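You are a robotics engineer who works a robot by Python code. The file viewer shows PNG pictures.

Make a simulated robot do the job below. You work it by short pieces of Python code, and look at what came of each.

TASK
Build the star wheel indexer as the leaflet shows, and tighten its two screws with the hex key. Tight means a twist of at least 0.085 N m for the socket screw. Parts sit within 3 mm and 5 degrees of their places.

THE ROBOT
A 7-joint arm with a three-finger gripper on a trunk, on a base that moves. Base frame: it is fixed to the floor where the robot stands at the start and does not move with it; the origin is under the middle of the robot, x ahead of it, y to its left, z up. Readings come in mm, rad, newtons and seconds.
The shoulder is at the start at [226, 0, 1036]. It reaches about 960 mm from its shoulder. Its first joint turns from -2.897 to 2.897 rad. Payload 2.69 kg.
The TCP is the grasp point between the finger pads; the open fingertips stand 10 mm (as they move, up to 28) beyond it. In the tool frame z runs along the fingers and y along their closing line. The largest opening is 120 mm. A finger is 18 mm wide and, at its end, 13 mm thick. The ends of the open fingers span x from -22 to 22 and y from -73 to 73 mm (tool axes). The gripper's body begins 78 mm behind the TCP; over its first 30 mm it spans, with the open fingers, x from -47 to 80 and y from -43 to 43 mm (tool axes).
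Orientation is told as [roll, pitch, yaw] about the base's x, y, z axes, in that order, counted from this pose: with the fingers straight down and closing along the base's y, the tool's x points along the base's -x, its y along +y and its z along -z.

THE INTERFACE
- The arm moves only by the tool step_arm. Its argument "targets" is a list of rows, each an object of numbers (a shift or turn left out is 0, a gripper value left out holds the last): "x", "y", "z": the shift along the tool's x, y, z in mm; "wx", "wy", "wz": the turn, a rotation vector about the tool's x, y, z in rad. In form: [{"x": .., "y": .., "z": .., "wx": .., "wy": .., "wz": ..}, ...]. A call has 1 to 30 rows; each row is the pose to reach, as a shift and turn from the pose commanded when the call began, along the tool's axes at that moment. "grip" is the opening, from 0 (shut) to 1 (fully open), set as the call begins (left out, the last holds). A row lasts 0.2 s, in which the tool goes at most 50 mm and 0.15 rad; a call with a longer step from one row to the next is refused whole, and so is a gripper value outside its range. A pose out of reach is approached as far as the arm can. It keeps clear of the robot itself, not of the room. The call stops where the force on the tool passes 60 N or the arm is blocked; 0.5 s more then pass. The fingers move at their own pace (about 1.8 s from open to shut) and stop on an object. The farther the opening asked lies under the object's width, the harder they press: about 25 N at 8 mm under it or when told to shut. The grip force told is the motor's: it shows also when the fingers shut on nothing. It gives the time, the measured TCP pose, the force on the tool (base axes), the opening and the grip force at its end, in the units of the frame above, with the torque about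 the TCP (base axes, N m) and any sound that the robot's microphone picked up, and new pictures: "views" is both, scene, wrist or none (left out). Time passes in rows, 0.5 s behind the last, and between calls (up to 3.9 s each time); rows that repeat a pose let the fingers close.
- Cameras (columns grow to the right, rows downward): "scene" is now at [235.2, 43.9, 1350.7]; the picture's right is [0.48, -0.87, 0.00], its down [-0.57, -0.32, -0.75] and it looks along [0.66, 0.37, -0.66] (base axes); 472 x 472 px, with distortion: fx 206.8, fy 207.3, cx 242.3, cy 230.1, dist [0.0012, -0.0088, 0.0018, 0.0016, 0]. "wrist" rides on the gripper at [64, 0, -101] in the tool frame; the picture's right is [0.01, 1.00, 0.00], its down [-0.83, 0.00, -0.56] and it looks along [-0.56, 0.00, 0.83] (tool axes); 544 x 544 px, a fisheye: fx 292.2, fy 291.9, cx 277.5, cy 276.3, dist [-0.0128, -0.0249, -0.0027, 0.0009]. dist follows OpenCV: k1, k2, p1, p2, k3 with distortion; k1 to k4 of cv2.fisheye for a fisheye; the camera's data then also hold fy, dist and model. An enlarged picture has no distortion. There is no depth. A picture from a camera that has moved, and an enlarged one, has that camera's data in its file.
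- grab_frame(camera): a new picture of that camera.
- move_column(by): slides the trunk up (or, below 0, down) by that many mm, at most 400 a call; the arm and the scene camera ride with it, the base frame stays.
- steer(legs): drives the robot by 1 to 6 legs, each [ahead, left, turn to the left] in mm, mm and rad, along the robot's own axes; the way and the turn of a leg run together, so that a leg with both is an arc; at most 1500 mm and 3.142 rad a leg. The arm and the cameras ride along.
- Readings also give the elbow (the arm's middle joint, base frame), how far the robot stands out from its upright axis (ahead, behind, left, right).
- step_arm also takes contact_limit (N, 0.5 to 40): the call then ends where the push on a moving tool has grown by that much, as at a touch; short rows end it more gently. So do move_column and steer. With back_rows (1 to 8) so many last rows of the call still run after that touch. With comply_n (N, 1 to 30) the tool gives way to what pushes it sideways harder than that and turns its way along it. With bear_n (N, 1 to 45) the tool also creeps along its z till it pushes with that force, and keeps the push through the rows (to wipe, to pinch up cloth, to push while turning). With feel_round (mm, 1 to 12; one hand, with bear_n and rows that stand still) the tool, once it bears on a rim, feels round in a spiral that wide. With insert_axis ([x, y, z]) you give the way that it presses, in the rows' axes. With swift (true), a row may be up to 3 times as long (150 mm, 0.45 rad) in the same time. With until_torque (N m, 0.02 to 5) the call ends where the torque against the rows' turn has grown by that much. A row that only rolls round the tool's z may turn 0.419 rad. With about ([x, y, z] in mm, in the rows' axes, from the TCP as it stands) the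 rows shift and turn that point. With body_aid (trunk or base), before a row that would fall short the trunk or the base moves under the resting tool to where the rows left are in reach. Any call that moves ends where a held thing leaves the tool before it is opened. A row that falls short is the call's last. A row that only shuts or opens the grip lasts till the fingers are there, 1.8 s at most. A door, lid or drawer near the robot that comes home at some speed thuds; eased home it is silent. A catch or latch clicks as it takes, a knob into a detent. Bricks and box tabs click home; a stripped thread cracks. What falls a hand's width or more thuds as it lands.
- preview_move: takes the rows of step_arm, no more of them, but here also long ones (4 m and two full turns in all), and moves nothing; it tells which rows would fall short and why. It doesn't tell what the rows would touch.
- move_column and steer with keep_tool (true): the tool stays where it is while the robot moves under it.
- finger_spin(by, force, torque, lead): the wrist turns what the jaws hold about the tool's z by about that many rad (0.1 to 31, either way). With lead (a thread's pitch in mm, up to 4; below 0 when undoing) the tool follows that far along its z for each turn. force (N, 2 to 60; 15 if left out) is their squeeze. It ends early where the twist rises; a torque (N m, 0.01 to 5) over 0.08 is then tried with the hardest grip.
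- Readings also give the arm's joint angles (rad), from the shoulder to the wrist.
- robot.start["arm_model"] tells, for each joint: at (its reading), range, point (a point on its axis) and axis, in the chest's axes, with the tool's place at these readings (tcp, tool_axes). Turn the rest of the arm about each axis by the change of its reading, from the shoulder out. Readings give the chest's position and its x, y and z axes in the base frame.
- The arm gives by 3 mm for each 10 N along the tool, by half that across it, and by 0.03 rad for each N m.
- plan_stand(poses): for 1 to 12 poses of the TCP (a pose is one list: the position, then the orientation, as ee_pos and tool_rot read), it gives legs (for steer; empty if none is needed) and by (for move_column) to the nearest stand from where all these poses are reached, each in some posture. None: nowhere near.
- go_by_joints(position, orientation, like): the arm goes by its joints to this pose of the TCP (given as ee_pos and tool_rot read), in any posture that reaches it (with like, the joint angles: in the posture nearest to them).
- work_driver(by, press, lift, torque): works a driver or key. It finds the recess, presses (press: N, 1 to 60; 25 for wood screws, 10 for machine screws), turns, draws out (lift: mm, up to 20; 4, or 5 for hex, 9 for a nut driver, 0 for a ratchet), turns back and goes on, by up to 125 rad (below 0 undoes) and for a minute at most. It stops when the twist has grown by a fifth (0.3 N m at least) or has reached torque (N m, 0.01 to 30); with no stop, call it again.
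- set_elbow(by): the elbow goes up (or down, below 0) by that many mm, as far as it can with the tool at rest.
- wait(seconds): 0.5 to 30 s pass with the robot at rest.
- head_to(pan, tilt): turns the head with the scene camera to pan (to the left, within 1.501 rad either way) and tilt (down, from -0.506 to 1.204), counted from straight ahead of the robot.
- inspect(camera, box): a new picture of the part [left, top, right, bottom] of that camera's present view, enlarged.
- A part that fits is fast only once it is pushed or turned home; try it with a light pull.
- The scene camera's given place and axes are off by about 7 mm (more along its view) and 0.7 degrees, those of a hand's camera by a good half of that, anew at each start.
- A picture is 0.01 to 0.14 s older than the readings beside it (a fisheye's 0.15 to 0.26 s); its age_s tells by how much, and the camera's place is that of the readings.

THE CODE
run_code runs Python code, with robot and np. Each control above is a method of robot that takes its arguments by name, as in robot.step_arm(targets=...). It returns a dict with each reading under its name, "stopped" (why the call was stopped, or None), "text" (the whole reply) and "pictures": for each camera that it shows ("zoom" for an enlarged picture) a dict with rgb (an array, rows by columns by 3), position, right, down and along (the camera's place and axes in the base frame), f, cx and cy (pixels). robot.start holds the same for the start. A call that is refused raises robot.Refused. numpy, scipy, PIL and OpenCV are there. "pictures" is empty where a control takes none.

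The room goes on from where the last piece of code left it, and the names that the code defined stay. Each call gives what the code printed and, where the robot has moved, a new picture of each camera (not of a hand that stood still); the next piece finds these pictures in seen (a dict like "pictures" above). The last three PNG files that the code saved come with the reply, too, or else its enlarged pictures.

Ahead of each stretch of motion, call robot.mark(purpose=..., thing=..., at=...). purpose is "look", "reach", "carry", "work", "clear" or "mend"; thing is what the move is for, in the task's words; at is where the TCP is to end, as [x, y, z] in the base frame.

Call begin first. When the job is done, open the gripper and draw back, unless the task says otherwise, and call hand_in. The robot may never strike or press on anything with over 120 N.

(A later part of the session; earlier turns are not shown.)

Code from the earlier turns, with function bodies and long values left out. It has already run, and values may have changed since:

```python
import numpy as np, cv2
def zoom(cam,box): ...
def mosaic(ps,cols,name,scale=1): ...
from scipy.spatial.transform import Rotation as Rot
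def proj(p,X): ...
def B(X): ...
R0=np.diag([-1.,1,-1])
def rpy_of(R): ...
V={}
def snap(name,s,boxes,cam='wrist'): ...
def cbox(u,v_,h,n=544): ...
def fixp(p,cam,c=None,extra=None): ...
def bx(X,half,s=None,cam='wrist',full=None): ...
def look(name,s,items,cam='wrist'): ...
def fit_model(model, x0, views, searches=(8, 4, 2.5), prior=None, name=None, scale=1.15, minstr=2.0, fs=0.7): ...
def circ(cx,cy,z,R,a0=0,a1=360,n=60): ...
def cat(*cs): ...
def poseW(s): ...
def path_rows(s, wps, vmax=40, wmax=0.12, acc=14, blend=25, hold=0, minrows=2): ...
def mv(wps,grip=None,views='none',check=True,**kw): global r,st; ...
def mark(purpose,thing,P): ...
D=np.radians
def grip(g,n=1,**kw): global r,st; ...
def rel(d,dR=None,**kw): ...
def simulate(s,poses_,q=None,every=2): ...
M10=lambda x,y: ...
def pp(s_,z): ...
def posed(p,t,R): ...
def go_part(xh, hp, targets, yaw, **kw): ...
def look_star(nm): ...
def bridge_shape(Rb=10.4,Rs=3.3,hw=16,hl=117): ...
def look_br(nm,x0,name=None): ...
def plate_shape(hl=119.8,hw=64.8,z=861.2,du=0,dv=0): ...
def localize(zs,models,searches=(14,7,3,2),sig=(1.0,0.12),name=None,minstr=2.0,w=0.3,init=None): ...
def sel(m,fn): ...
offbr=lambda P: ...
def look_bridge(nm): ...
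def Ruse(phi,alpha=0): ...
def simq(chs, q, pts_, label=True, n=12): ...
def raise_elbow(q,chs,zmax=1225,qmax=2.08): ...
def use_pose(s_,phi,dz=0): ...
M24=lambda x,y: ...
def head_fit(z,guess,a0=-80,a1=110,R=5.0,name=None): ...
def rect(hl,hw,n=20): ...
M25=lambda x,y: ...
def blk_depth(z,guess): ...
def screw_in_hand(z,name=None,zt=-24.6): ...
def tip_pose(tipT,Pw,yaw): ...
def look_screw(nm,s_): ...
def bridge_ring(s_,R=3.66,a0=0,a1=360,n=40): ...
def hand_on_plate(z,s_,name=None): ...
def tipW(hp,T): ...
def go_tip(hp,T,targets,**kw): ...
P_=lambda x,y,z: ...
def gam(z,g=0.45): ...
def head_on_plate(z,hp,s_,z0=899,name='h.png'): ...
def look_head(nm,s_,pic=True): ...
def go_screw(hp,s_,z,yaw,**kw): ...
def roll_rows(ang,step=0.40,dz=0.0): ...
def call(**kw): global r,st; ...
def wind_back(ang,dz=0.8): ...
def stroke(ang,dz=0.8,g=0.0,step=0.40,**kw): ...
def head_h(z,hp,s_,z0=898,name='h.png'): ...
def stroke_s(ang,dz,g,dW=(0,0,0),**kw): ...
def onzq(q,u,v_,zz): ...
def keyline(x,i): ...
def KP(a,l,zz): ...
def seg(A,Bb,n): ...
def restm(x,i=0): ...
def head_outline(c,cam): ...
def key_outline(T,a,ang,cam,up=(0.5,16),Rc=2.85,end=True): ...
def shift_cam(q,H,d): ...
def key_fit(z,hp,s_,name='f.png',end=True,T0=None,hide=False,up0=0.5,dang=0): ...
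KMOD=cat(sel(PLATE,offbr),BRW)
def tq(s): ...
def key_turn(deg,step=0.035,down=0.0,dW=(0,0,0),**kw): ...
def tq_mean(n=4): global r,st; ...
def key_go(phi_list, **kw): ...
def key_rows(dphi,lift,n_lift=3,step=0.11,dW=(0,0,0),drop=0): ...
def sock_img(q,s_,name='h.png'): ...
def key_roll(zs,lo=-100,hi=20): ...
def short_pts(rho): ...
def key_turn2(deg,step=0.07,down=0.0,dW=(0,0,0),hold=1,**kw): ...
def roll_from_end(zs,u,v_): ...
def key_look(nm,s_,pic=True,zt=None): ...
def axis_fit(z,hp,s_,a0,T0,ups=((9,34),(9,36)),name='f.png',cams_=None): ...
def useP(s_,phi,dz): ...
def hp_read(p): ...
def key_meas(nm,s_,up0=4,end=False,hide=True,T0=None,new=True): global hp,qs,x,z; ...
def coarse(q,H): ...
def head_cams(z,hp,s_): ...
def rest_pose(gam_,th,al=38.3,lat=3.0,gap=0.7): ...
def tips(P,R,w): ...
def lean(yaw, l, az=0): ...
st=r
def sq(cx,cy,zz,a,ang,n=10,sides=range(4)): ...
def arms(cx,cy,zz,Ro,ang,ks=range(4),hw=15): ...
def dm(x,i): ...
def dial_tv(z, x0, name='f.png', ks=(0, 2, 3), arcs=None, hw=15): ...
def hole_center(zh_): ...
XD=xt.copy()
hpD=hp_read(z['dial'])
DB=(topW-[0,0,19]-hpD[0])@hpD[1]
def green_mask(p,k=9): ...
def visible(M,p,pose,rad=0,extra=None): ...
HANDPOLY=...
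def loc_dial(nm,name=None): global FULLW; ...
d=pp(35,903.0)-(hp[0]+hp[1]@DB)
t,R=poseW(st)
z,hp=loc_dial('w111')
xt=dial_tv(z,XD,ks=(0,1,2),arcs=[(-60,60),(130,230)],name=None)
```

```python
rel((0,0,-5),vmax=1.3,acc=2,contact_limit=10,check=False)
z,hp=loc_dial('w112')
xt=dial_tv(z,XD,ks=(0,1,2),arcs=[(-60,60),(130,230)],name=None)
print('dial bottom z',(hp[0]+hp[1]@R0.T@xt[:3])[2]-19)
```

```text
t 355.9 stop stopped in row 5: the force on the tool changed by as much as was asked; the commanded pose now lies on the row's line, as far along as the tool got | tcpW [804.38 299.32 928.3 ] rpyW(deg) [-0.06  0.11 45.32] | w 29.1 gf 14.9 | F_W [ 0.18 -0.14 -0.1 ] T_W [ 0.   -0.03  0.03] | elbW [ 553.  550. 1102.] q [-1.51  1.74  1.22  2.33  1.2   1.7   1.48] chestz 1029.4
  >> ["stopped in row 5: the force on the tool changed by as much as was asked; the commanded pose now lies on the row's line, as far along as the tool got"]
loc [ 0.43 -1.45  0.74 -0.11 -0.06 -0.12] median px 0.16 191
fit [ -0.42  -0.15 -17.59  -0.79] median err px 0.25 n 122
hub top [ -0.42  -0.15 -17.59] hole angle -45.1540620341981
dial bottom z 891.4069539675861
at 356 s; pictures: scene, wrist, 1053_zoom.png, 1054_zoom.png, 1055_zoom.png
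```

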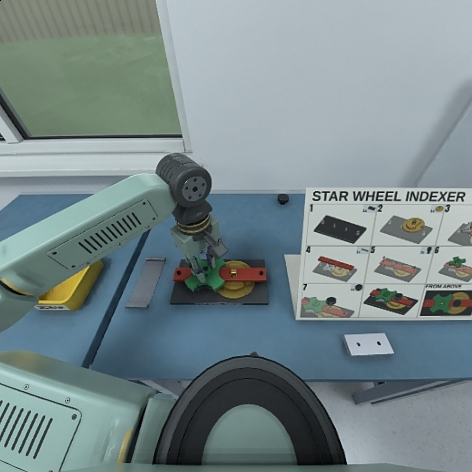

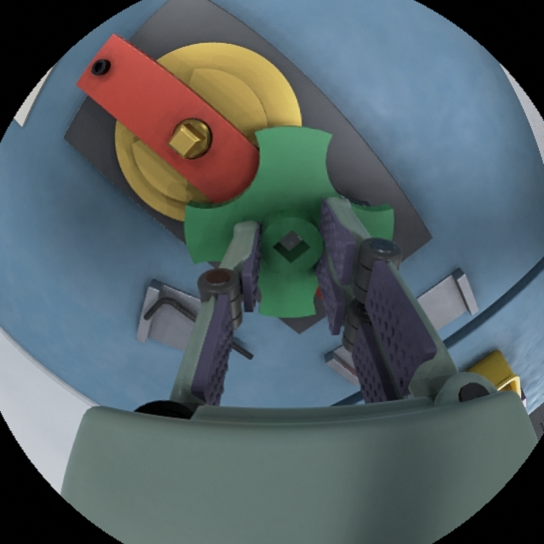

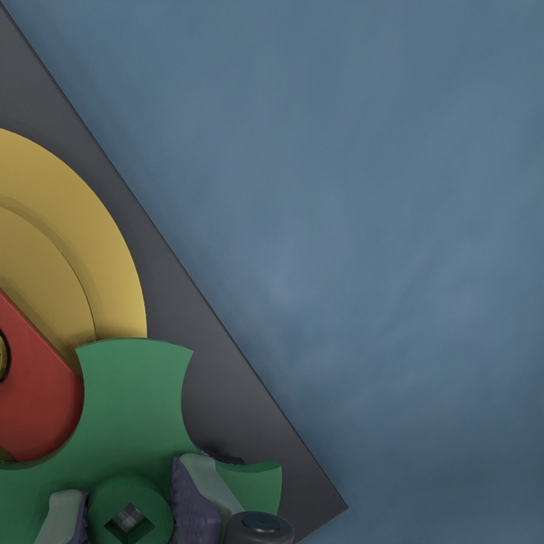

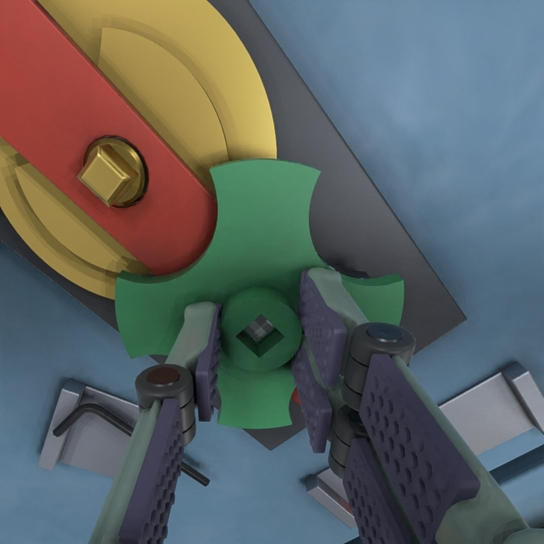

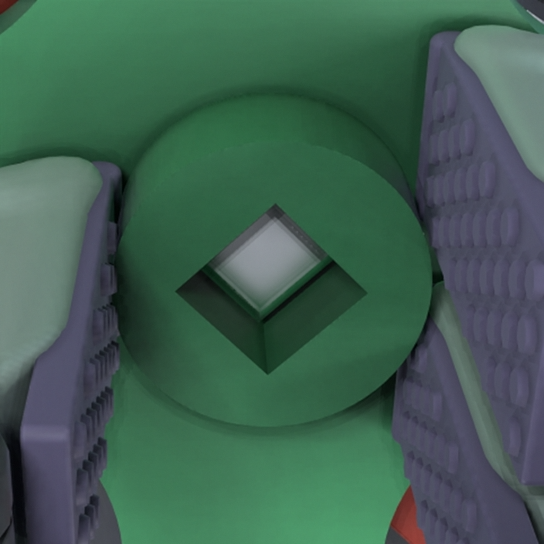

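```python
mark('clear','green dial',pp(35,965))
grip(0.36)
v=snap('w113',st,dict(dial=cbox(290,230,150),hub=cbox(291,245,52))); z=v['z']
u,v_=hole_center(z['hub']); xt=dial_tv(z,XD+[0,0,-1,0],ks=(0,1,2),arcs=[(0,360)],name=None)
print('dial bottom z',(hp[0]+hp[1]@R0.T@xt[:3])[2]-19)
# knob from the wrist view at the dial
hk=hp_read(V['w106']['z']['knob']); hk=(hk[0]+[0,0,1.8],hk[1]); qk=posed(gam(V['w106']['z']['knob'],0.6),*hk); qs2=fixp(gam(V['sdk2']['z']['k'],0.6),'scene')
def knob_edges(cx,cy,zz,ang,Rp=22,Rv=20.6,ks=range(24),n=3):
    Vx=lambda k:np.array([cx,cy,zz])+(Rp if k%2==0 else Rv)*np.array([np.cos(ang+k*np.pi/12),np.sin(ang+k*np.pi/12),0])
    return cat(*[seg(0.85*Vx(k)+0.15*Vx(k+1),0.15*Vx(k)+0.85*Vx(k+1),n) for k in ks])
def km(x,i):
    if i==0: return knob_edges(x[0],x[1],x[2],x[3],x[4],x[5],ks=range(-5,7))
    return knob_edges(x[0]+x[6],x[1]+x[7],x[2],x[3],x[4],x[5],ks=range(-7,4))
xk=fit_model(km,[1148,51,875.5,D(10.5),22,20.6,0,2],[qk,qs2],searches=(20,10,5,2.5),name='f.png',prior=lambda x:np.array([x[6]+0.9,x[7]-3])*3); print(np.degrees(xk[3]))
```

```text
t 356.4 stop None | tcpW [804.35 299.23 928.3 ] rpyW(deg) [-0.06  0.11 45.32] | w 43.8 gf 0.1 | F_W [ 0.52  1.02 -0.9 ] T_W [-0.03 -0.04  0.01] | elbW [ 553.  550. 1102.] q [-1.51  1.74  1.22  2.33  1.2   1.7   1.48] chestz 1029.5
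fit [ -0.34  -0.19 -17.64  -0.79] median err px 0.25 n 140
hub top [ -0.34  -0.19 -17.64] hole angle -45.0216111152654
dial bottom z 891.3610313437135
fit [1146.27   49.3   877.64    0.17   21.71   19.78   -0.53    3.14] median err px 0.34 n 71
9.996834580493415
at 356 s; pictures: scene, wrist, f.png
```

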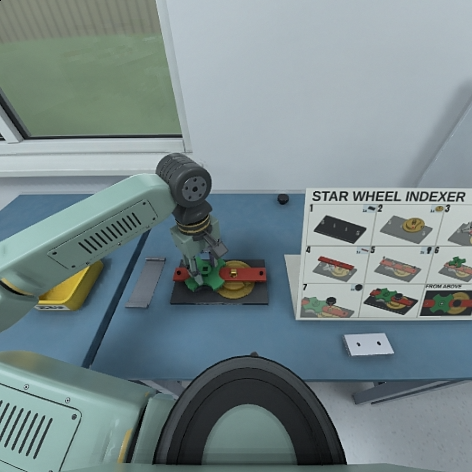

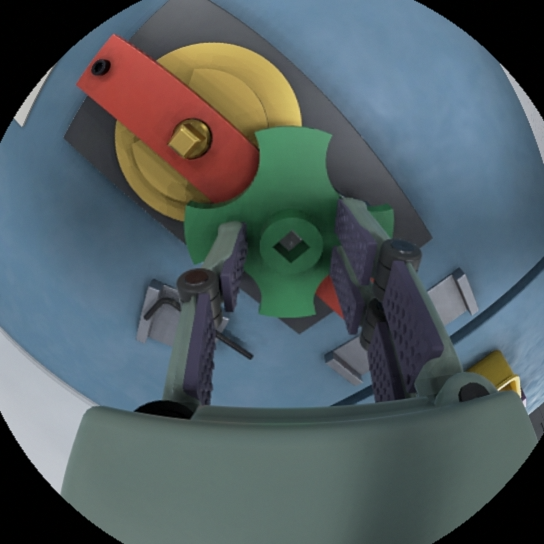

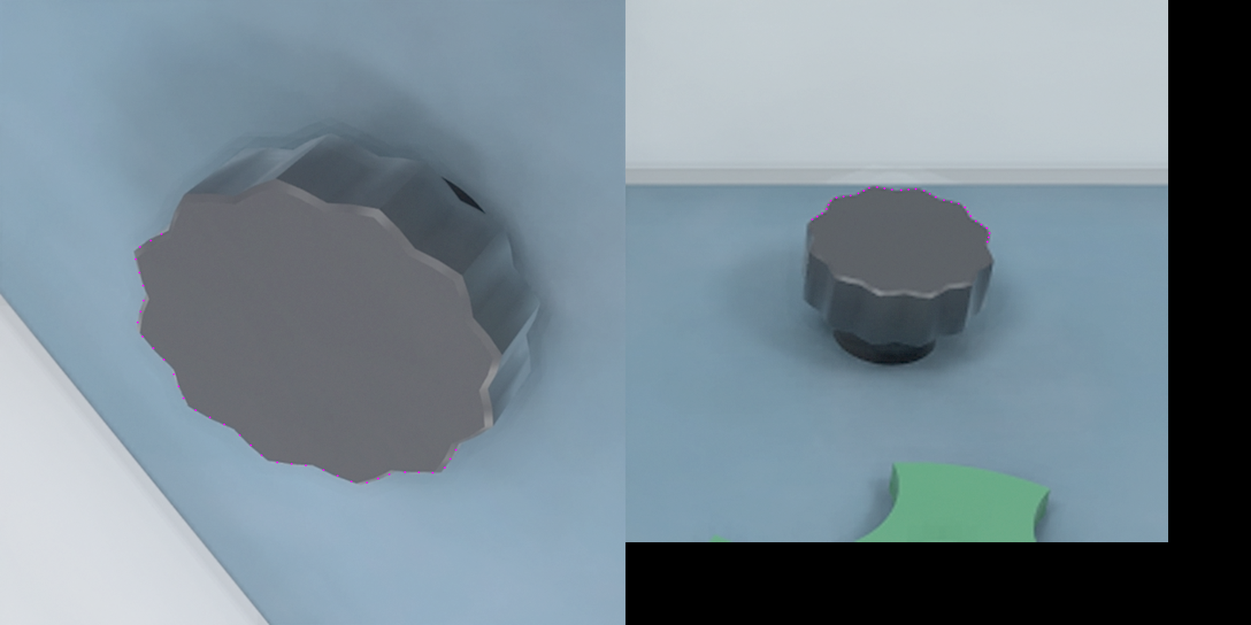

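```python
KC=np.array([1146.3,50.5,877.6]); YK=-5; Rkn=lean(YK,5,YK)
Pkn=KC-Rkn@[0,0,16.0]; Phk=Pkn-Rkn[:,2]*36
t,R=poseW(st)
mark('reach','black knob',Pkn)
wps=[(t+[0,0,38],R),(np.array([990,190,975.]),lean(15,3,0)),(Phk+[-14,10,18],Rkn),(Phk,Rkn)]
rows,ps=path_rows(st,wps,vmax=40,acc=14,blend=20); simulate(st,ps)
mv(wps,grip=0.48,vmax=40,acc=14,blend=20,hold=1)
v=look('w114',st,dict(knob=(KC,62),wide=(KC,150))); z=v['z']
sdial=zoom('scene',bx(pp(35,895),30,cam='scene'))
mosaic([gam(z['knob'],0.6),z['wide'],sdial,zoom('scene',bx(KC+[0,0,60],50,cam='scene'))],2,'a.png',1.1)
```

```text
0 [804. 299. 935.] q [-1.51  1.75  1.2   2.32  1.18  1.71  1.48] elb [ 551.  550. 1106.] leaf [290, 231, 218] cam 174 err 0.0
2 [823. 288. 967.] q [-1.44  1.8   1.15  2.24  1.13  1.74  1.52] elb [ 575.  541. 1124.] leaf [290, 227, 207] cam 167 err 0.0
4 [890. 249. 970.] q [-1.21  1.82  1.22  2.07  1.2   1.73  1.66] elb [ 649.  513. 1130.] leaf [290, 193, 171] cam 130 err 0.0
6 [957. 209. 973.] q [-1.    1.83  1.29  1.87  1.27  1.73  1.85] elb [ 712.  473. 1131.] leaf [290, 185, 161] cam 113 err 0.0
8 [1018.  163.  969.] q [-0.79  1.83  1.35  1.66  1.34  1.72  2.04] elb [ 764.  423. 1128.] leaf [280, 191, 177] cam 120 err 0.0
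10 [1075.  111.  958.] q [-0.58  1.81  1.42  1.43  1.4   1.7   2.22] elb [ 807.  363. 1121.] leaf [252, 187, 212] cam 155 err 0.0
12 [1126.   63.  945.] q [-0.37  1.79  1.48  1.16  1.46  1.68  2.42] elb [ 836.  296. 1112.] leaf [205, 175, 258] cam 205 err 0.0
14 [1142.   51.  929.] q [-0.31  1.77  1.5   1.07  1.48  1.66  2.46] elb [ 843.  276. 1103.] leaf [187, 168, 272] cam 225 err 0.0
t 360.1 stop None | tcpW [1141.31   49.2   931.6 ] rpyW(deg) [ 0.   -5.21 -4.87] | w 57.7 gf 0.0 | F_W [-0.31 -0.04 -0.5 ] T_W [-0.03  0.03 -0.01] | elbW [ 843.  275. 1102.] q [-0.31  1.77  1.49  1.07  1.49  1.66  2.46] chestz 1029.5
at 360 s; pictures: scene, wrist, a.png
```

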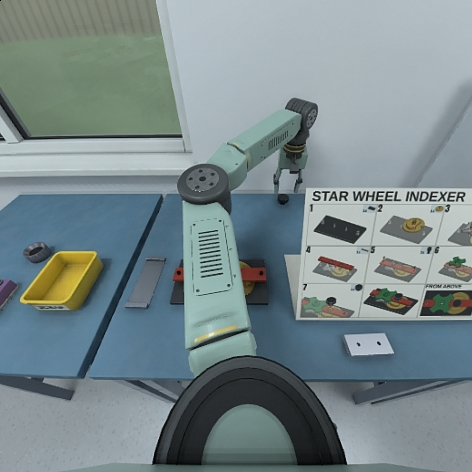

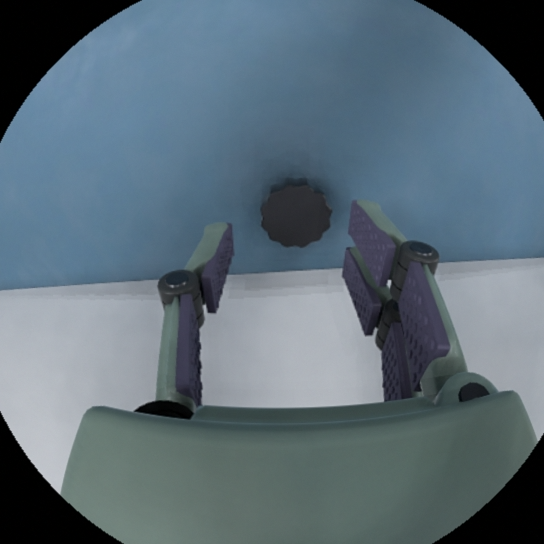

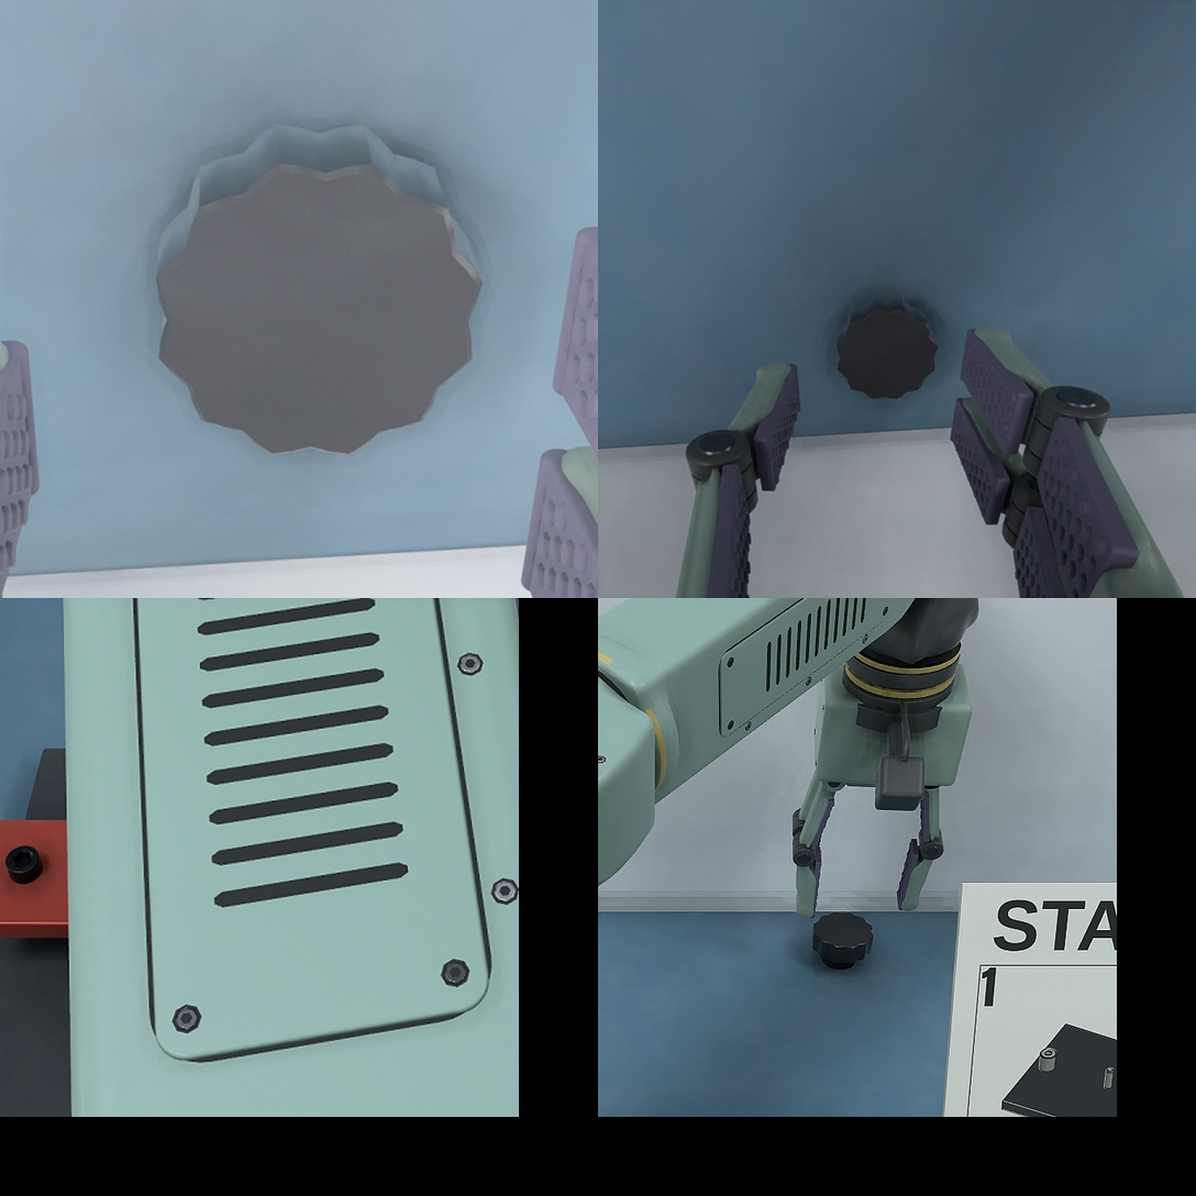

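```python
hp=hp_read(z['knob']); q1=posed(gam(z['knob'],0.6),*hp)
c1=onzq(q1,319/1.1,312/1.1,877.6); print(c1)
def km(x,i):
    if i==0: return knob_edges(x[0],x[1],x[2],x[3],x[4],x[5],ks=range(-8,6))
    if i==1: return knob_edges(x[0]+x[6],x[1]+x[7],x[2],x[3],x[4],x[5],ks=range(-5,7))
    return knob_edges(x[0]+x[8],x[1]+x[9],x[2],x[3],x[4],x[5],ks=range(-7,4))
xk=fit_model(km,[c1[0],c1[1],877.6,D(10),21.7,19.8,1146.27-c1[0],49.3-c1[1],1145.7-c1[0],52.4-c1[1]],[q1,qk,qs2],searches=(10,5,2.5),name='f.png',prior=lambda x:np.array([x[6],x[7],x[8]*0.5,x[9]*0.3])*1.5); print(np.degrees(xk[3]))
print('knob top in tool',(xk[:3]-hp[0])@hp[1])
# side heights from the scene picture
for nm,(u,v_) in dict(body_bottom=(918,345),hub_bottom=(886,362)).items(): print(nm,[onzq(qs2,(u-626)/1.15,v_/1.15,zz)[:2].round(1) for zz in (850,860,864)])
```

```text
[1145.71   54.55  877.6 ]
fit [1146.86   54.32  877.16    0.18   21.73   19.79   -0.15   -4.82   -0.44
   -2.01] median err px 0.35 n 115
10.13260727463337
knob top in tool [ 0.54  4.11 54.4 ]
body_bottom [array([1141.7,   45.1]), array([1128.9,   48.3]), array([1123.8,   49.6])]
hub_bottom [array([1135.2,   53.6]), array([1122.6,   56.6]), array([1117.5,   57.9])]
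at 360 s; pictures: f.png
```

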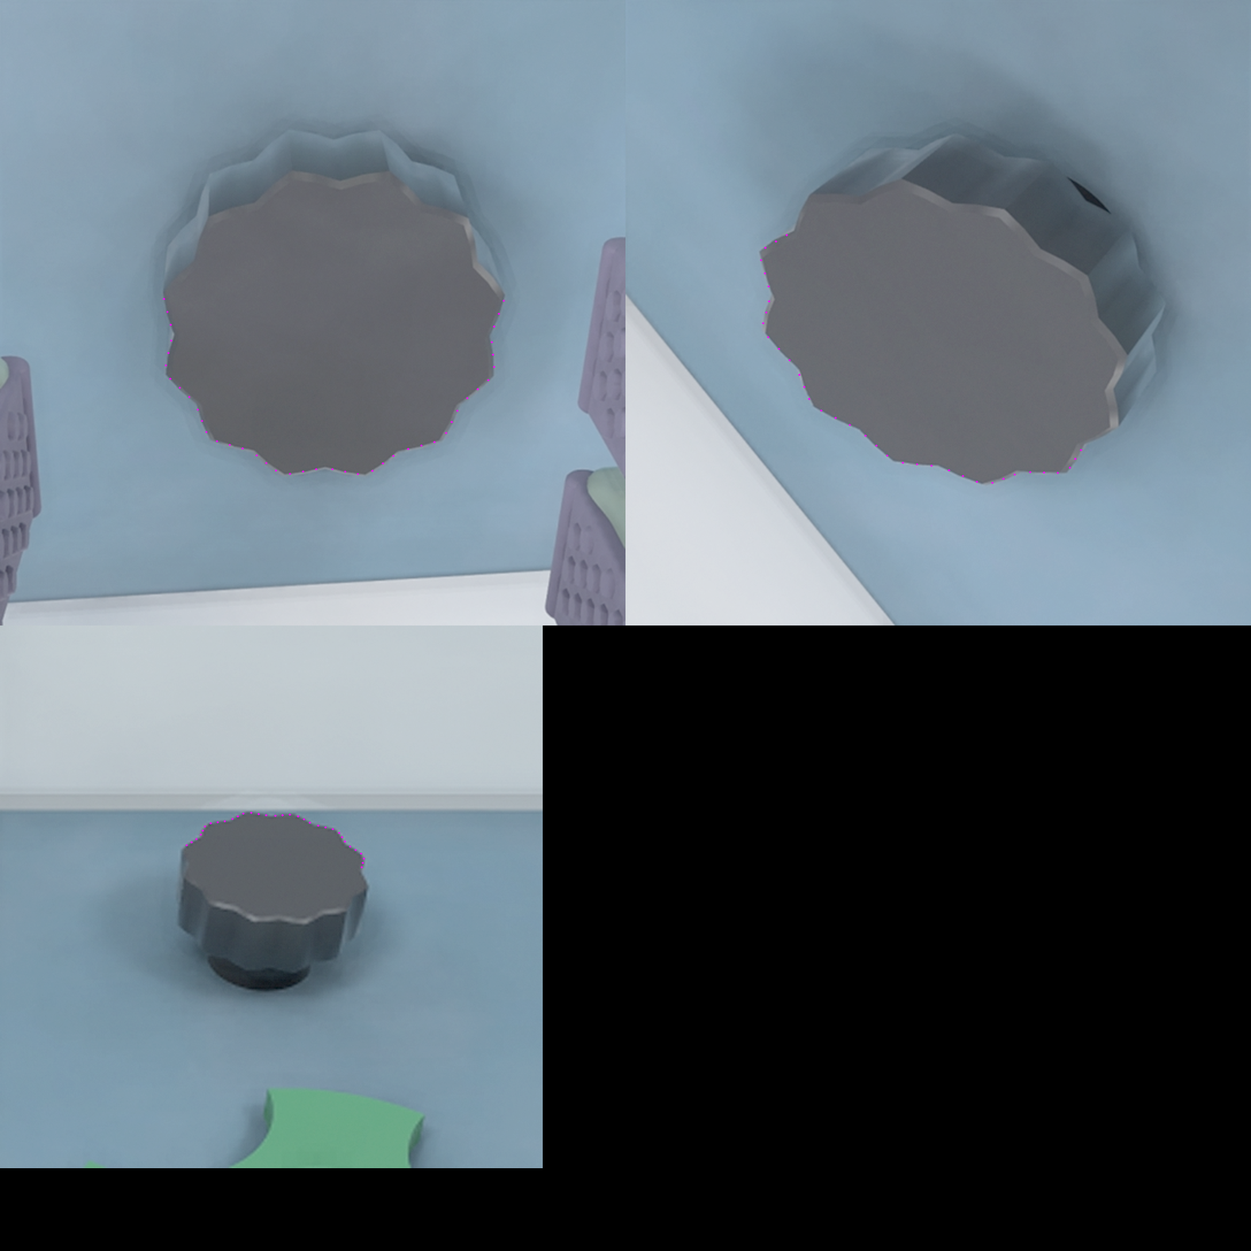

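```python
kt=(xk[:3]-hp[0])@hp[1]; t,R=poseW(st); dW=hp[1]@(kt-[0,0,18.0]); lat=hp[1]@np.array([kt[0],kt[1],0])
mv([(t+lat+(dW-lat)*0.5,R),(t+dW,R)],vmax=12,acc=7,blend=8,hold=1,check=False)
def knob_meas(nm,c0,ang0,name='f.png',ks=range(-8,6)):
    v=snap(nm,st,dict(knob=cbox(291,243,70))); z=v['z']; hp=hp_read(z['knob']); q1=posed(gam(z['knob'],0.6),*hp)
    g=np.asarray(z['knob']['rgb']).astype(float); m=((np.abs(g[...,2]-g[...,0])<14)&(g.max(2)<85)&(np.abs(g[...,1]-g[...,0])<8)).astype(np.uint8); m=cv2.morphologyEx(m,cv2.MORPH_OPEN,np.ones((25,25),np.uint8))
    n_,L,S_,C_=cv2.connectedComponentsWithStats(m); k=1+np.argmin(np.linalg.norm(C_[1:]-272,axis=1)); c=onzq(q1,C_[k,0],C_[k,1],c0[2])
    x=fit_model(lambda x,i:knob_edges(x[0],x[1],x[2],x[3],21.73,19.79,ks=ks),[c[0],c[1],c0[2],ang0],[q1],searches=(16,8,4,2.5),name=name)
    kt=(x[:3]-hp[0])@hp[1]; print('knob top in tool',kt,'angle to hand',np.degrees(x[3]-rpy_of(hp[1])[2])); return x,hp,kt
xk2,hp,kt=knob_meas('w115',xk,xk[3])
```

```text
t 361.7 stop None | tcpW [1144.78   54.09  896.2 ] rpyW(deg) [ 0.   -5.21 -4.87] | w 57.1 gf 0.1 | F_W [-0.44  0.81 -1.2 ] T_W [-0.02 -0.04  0.01] | elbW [ 847.  282. 1086.] q [-0.33  1.72  1.52  1.1   1.51  1.61  2.45] chestz 1029.5
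fit [1147.74   53.82  877.8     0.17] median err px 0.43 n 42
knob top in tool [-0.22 -0.68 17.86] angle to hand 14.98648049230588
at 362 s; pictures: scene, wrist, f.png
```

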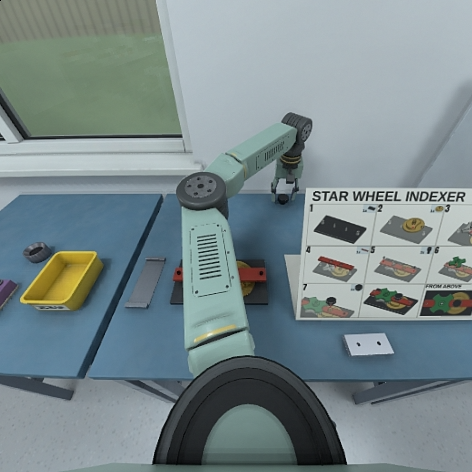

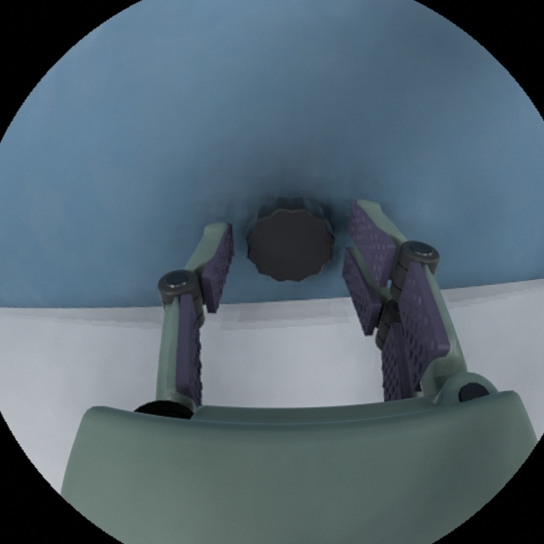

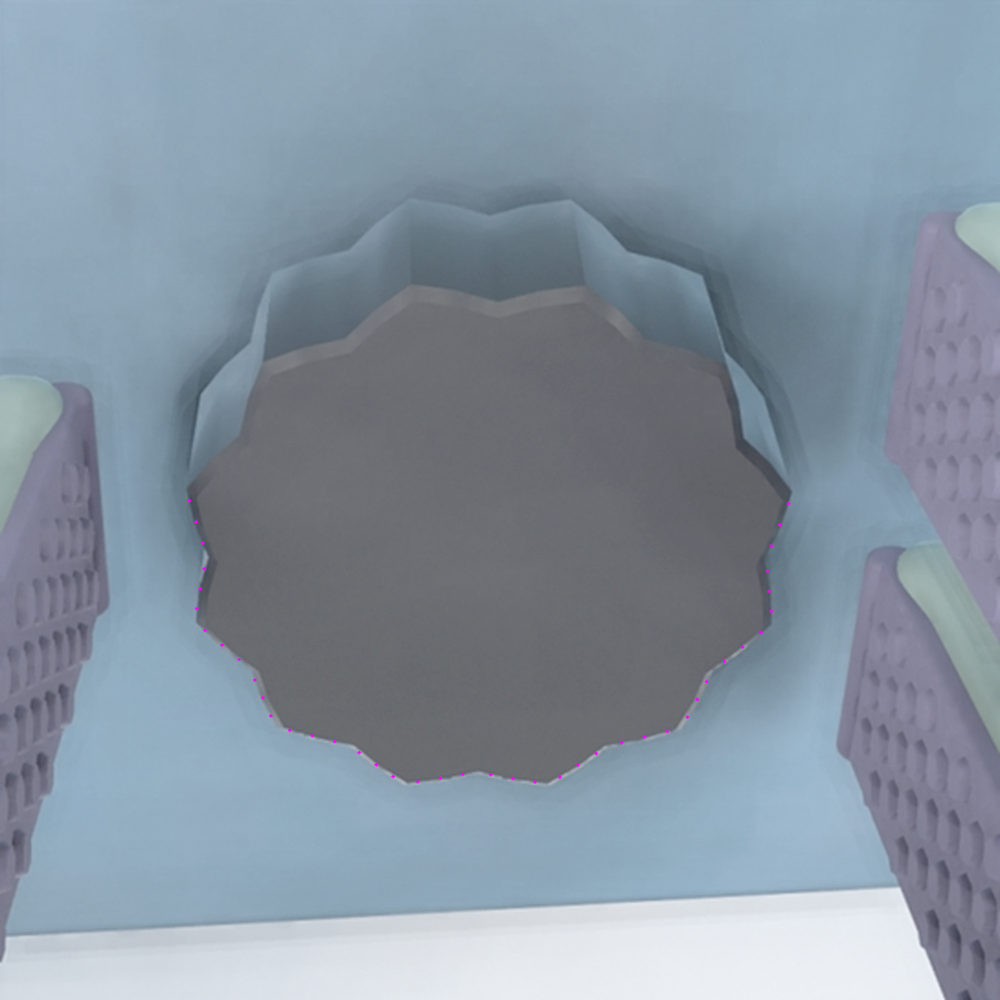

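```python
grip(0.295)
xk3,hpN,ktN=knob_meas('w116',xk2,xk2[3],ks=range(-6,4))
```

```text
t 362.7 stop None | tcpW [1144.78   54.09  896.4 ] rpyW(deg) [-0.17 -5.27 -5.39] | w 43.0 gf 19.5 | F_W [-0.23  0.35  0.4 ] T_W [-0.01  0.02  0.05] | elbW [ 845.  285. 1088.] q [-0.33  1.72  1.52  1.1   1.51  1.61  2.46] chestz 1029.5
fit [1148.28   55.08  875.      0.18] median err px 0.32 n 30
knob top in tool [-1.63  0.39 20.68] angle to hand 15.514521741871201
at 363 s; pictures: scene, wrist, f.png
```

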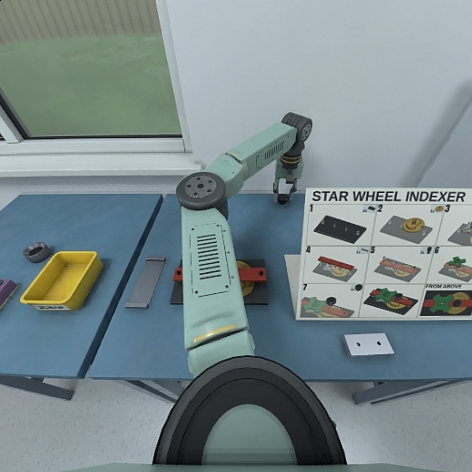

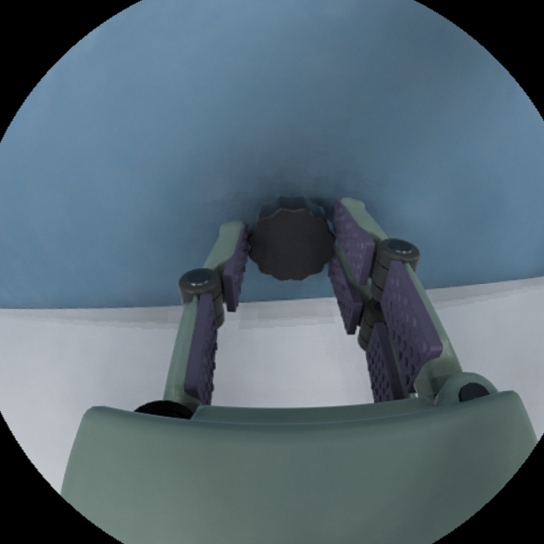

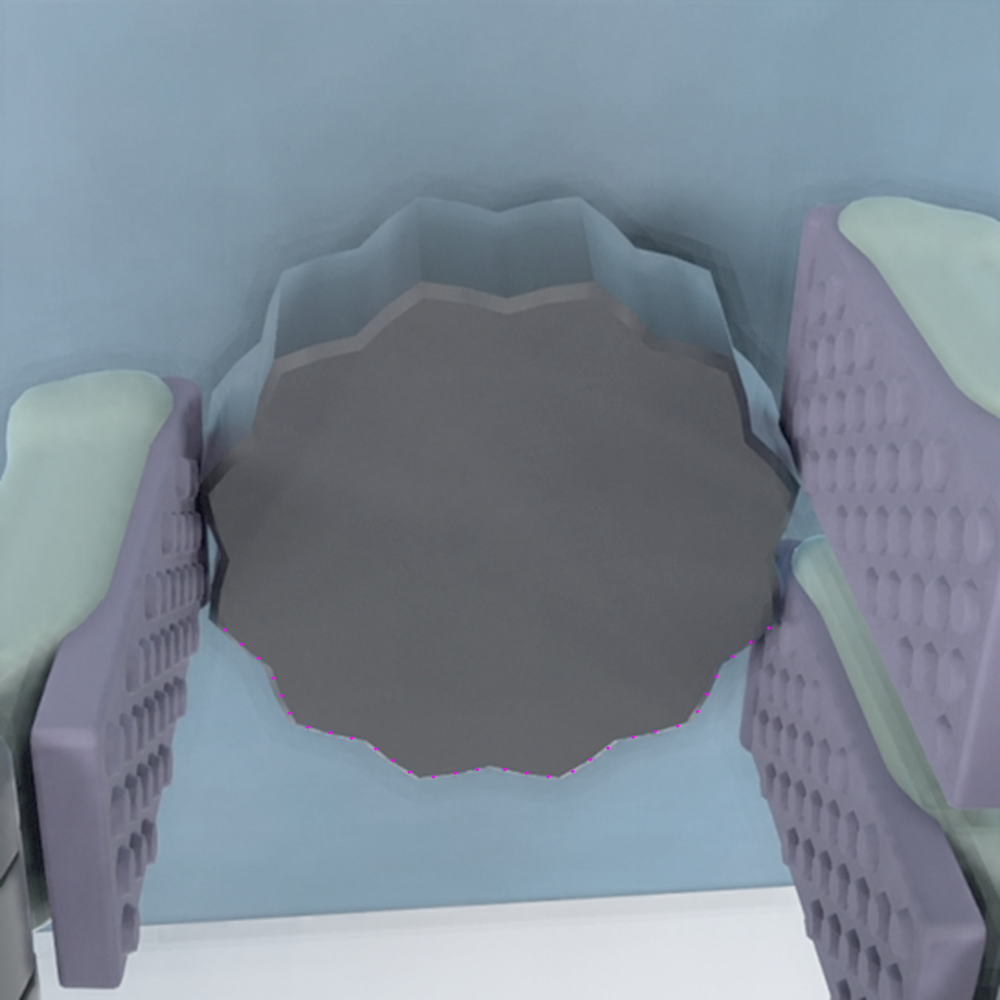

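```python
zk=V['w116']['z']['knob']; q1=posed(gam(zk,0.6),*hpN)
x=fit_model(lambda x,i:knob_edges(x[0],x[1],x[2],x[3],21.73,19.79,ks=list(range(-6,4))+list(range(8,15))),xk3,[q1],searches=(5,3,2),name=None,minstr=1.0)
ktN=(x[:3]-hpN[0])@hpN[1]; KB=(x[:3]-[0,0,27.3]-hpN[0])@hpN[1]; KUP=np.array([0,0,1.])@hpN[1]; angN=np.degrees(x[3]-rpy_of(hpN[1])[2]); print(ktN,KB,angN)
t,R=poseW(st); dyaw=-0.1-np.degrees(x[3]); R2=Rot.from_euler('z',D(dyaw)).as_matrix()@R; print(dyaw)
Pt=pp(-35,911.5)-R2@KB
mark('carry','black knob',pp(-35,890.5)-R2@KB)
wps=[(t+[-8,4,55],R),(np.array([985,200,978.]),Rot.from_euler('z',D(dyaw*0.5)).as_matrix()@R),(Pt+[14,0,16],R2),(Pt,R2)]
rows,ps=path_rows(st,wps,vmax=38,acc=13,blend=20); simulate(st,ps)
mv(wps,vmax=38,acc=13,blend=20,hold=1)
v=snap('w117',st,dict(knob=cbox(291,243,70),wide=cbox(290,225,190))); z=v['z']
z['scene']=zoom('scene',bx(pp(-35,910),26,cam='scene'))
mosaic([z['wide'],z['scene']],2,'a.png',1.2)
```

```text
fit [1146.98   54.88  876.51    0.18] median err px 0.45 n 51
[-0.49  0.09 19.04] [ 2.03 -0.27 46.23] 15.457158288693877
-10.167036763139489
0 [1144.   55.  903.] q [-0.33  1.73  1.51  1.1   1.51  1.62  2.46] elb [ 844.  283. 1089.] leaf [191, 173, 271] cam 238 err 0.0
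2 [1133.   62.  948.] q [-0.36  1.79  1.47  1.12  1.47  1.68  2.46] elb [ 838.  291. 1111.] leaf [201, 175, 264] cam 210 err 0.0
4 [1080.  111.  961.] q [-0.58  1.81  1.41  1.42  1.42  1.7   2.4 ] elb [ 808.  363. 1119.] leaf [252, 190, 216] cam 162 err 0.0
6 [1025.  162.  971.] q [-0.79  1.81  1.33  1.66  1.37  1.71  2.39] elb [ 765.  425. 1122.] leaf [279, 192, 180] cam 139 err 0.0
8 [966. 203. 977.] q [-0.99  1.79  1.25  1.87  1.32  1.73  2.39] elb [ 716.  473. 1120.] leaf [289, 185, 160] cam 146 err 0.0
10 [891. 216. 976.] q [-1.15  1.77  1.16  2.12  1.25  1.74  2.34] elb [ 669.  507. 1114.] leaf [290, 171, 140] cam 155 err 0.0
12 [823. 227. 971.] q [-1.29  1.73  1.07  2.31  1.17  1.75  2.3 ] elb [ 623.  531. 1104.] leaf [290, 185, 148] cam 182 err 0.0
14 [803. 229. 958.] q [-1.33  1.71  1.07  2.39  1.17  1.74  2.28] elb [ 610.  538. 1095.] leaf [290, 186, 149] cam 188 err 0.0
t 366.0 stop None | tcpW [802.53 227.09 958.4 ] rpyW(deg) [ -0.06  -5.27 -15.18] | w 43.0 gf 19.8 | F_W [-0.06 -0.29 -0.3 ] T_W [0.01 0.01 0.  ] | elbW [ 599.  538. 1115.] q [-1.36  1.77  1.09  2.39  1.14  1.68  2.3 ] chestz 1028.2
at 366 s; pictures: scene, wrist, a.png
```

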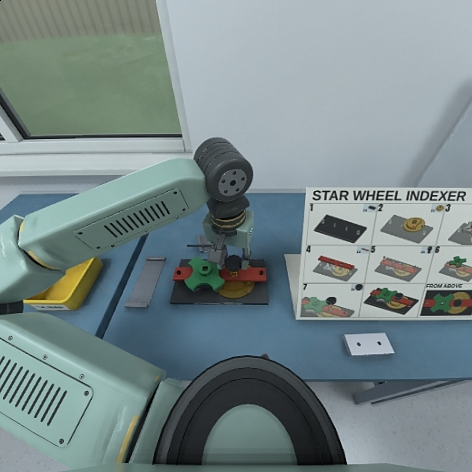

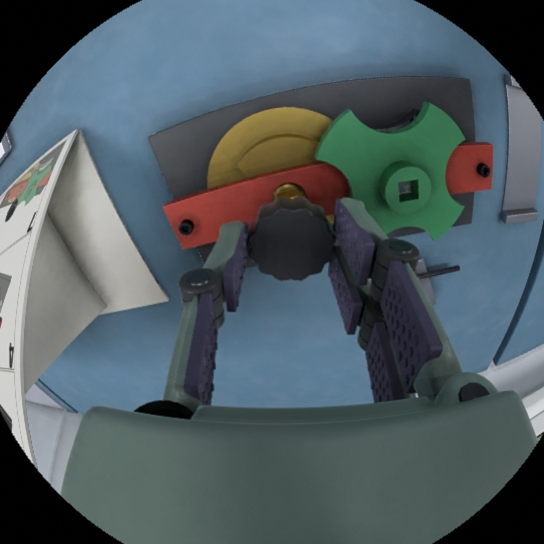

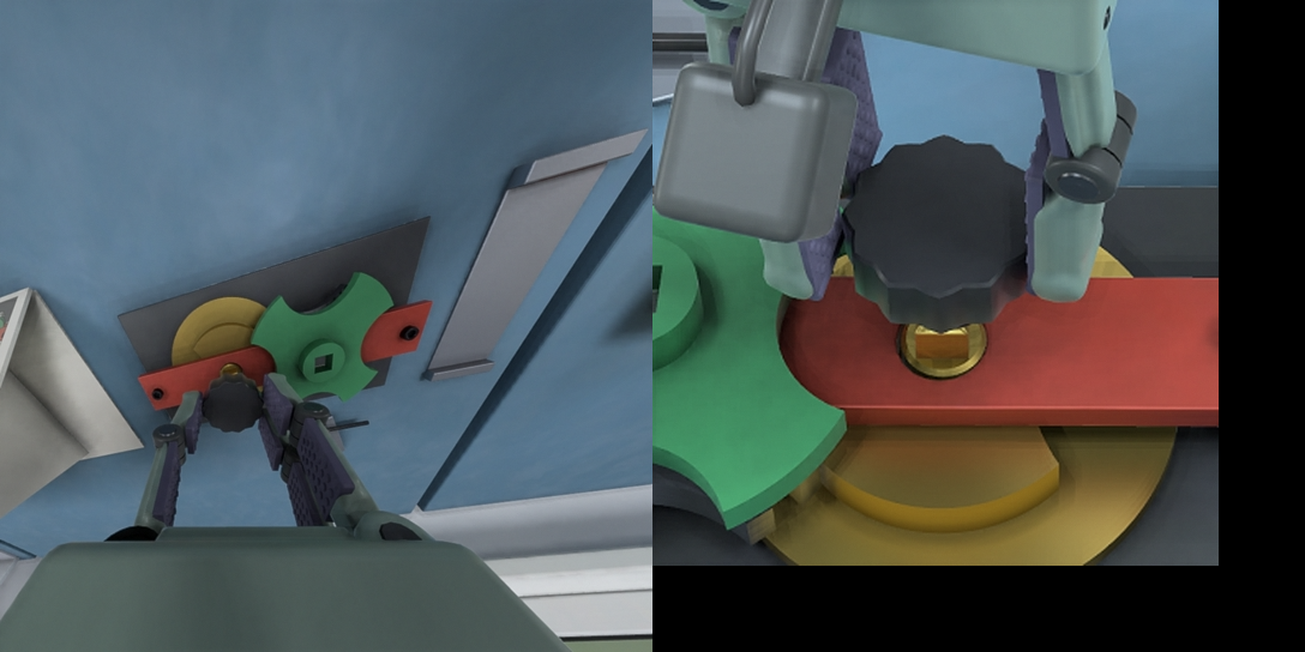

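```python
HANDPOLY=np.array([[205,218],[250,205],[270,175],[315,175],[340,190],[370,195],[425,240],[470,360],[544,380],[544,544],[0,544],[60,400],[165,390]],np.float32)
def loc_knob(nm,name=None,pic='f.png'):
    global FULLW
    v=snap(nm,st,dict(a=cbox(225,165,95),b=cbox(410,150,100),knob=cbox(291,243,70))); z=v['z']; FULLW=v['full']; h0=hp_read(z['a'])
    hp=localize([z['a'],z['b']],[visible(KMOD,z['a'],h0),visible(KMOD,z['b'],h0)],searches=(14,8,4,2),name=name)
    q1=posed(gam(z['knob'],0.6),*hp); c=hp[0]+hp[1]@ktN; a0=rpy_of(hp[1])[2]+D(angN)
    x=fit_model(lambda x,i:knob_edges(x[0],x[1],x[2],x[3],21.73,19.79,ks=list(range(-6,4))+list(range(8,15))),[c[0],c[1],c[2],a0],[q1],searches=(6,3,2),name=pic,minstr=1.0,prior=lambda x:np.array([(x[2]-c[2])*3]))
    up=hp[1]@KUP; bot=x[:3]-up*27.3
    print('knob in tool',(x[:3]-hp[0])@hp[1],'| bottom - shaft top',bot-pp(-35,901.5),'| by hand',hp[0]+hp[1]@KB-pp(-35,901.5),'| lobes at',round((np.degrees(x[3])+15)%30-15,2),'up',up)
    return z,hp,bot,x
z,hp,bot,xn=loc_knob('w117','l.png')
# scene check
qsn=fixp(gam(z['scene'],0.6),'scene')
xb=fit_model(lambda x,i:(lambda M:(M[0]+[x[0],x[1],0],M[1]))(cat(circ(*pp(-35,0)[:2],888.95,11.0,100,260,24),seg(pp(-50,888.95)+[15,0,0],pp(-85,888.95)+[15,0,0],8))),[0,0],[qsn],searches=(12,5,2.5),name=None)
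xs=fit_model(lambda x,i:knob_edges(x[0]+xb[0],x[1]+xb[1],xn[2],x[2],21.73,19.79,ks=list(range(-3,4))+list(range(9,15))),[xn[0],xn[1],xn[3]],[qsn],searches=(12,5,2.5),name='g.png',minstr=1.0); print('scene: knob top - shaft',xs[:2]-pp(-35,0)[:2],np.degrees(xs[2]))
```

```text
loc [ 3.5  -3.07  1.85 -0.01  0.1  -0.17] median px 0.26 140
fit [807.79 225.74 940.47   0.  ] median err px 0.42 n 52
knob in tool [-0.45  0.12 18.92] | bottom - shaft top [ 2.26 -1.83 11.67] | by hand [ 2.3  -1.86 11.55] | lobes at 0.14 up [-0. -0.  1.]
fit [-0.81  0.73] median err px 0.47 n 31
fit [803.01 225.79  12.57] median err px 0.49 n 39
scene: knob top - shaft [-2.52 -1.83] 720.0987340755244
at 366 s; pictures: l.png, f.png, g.png
```

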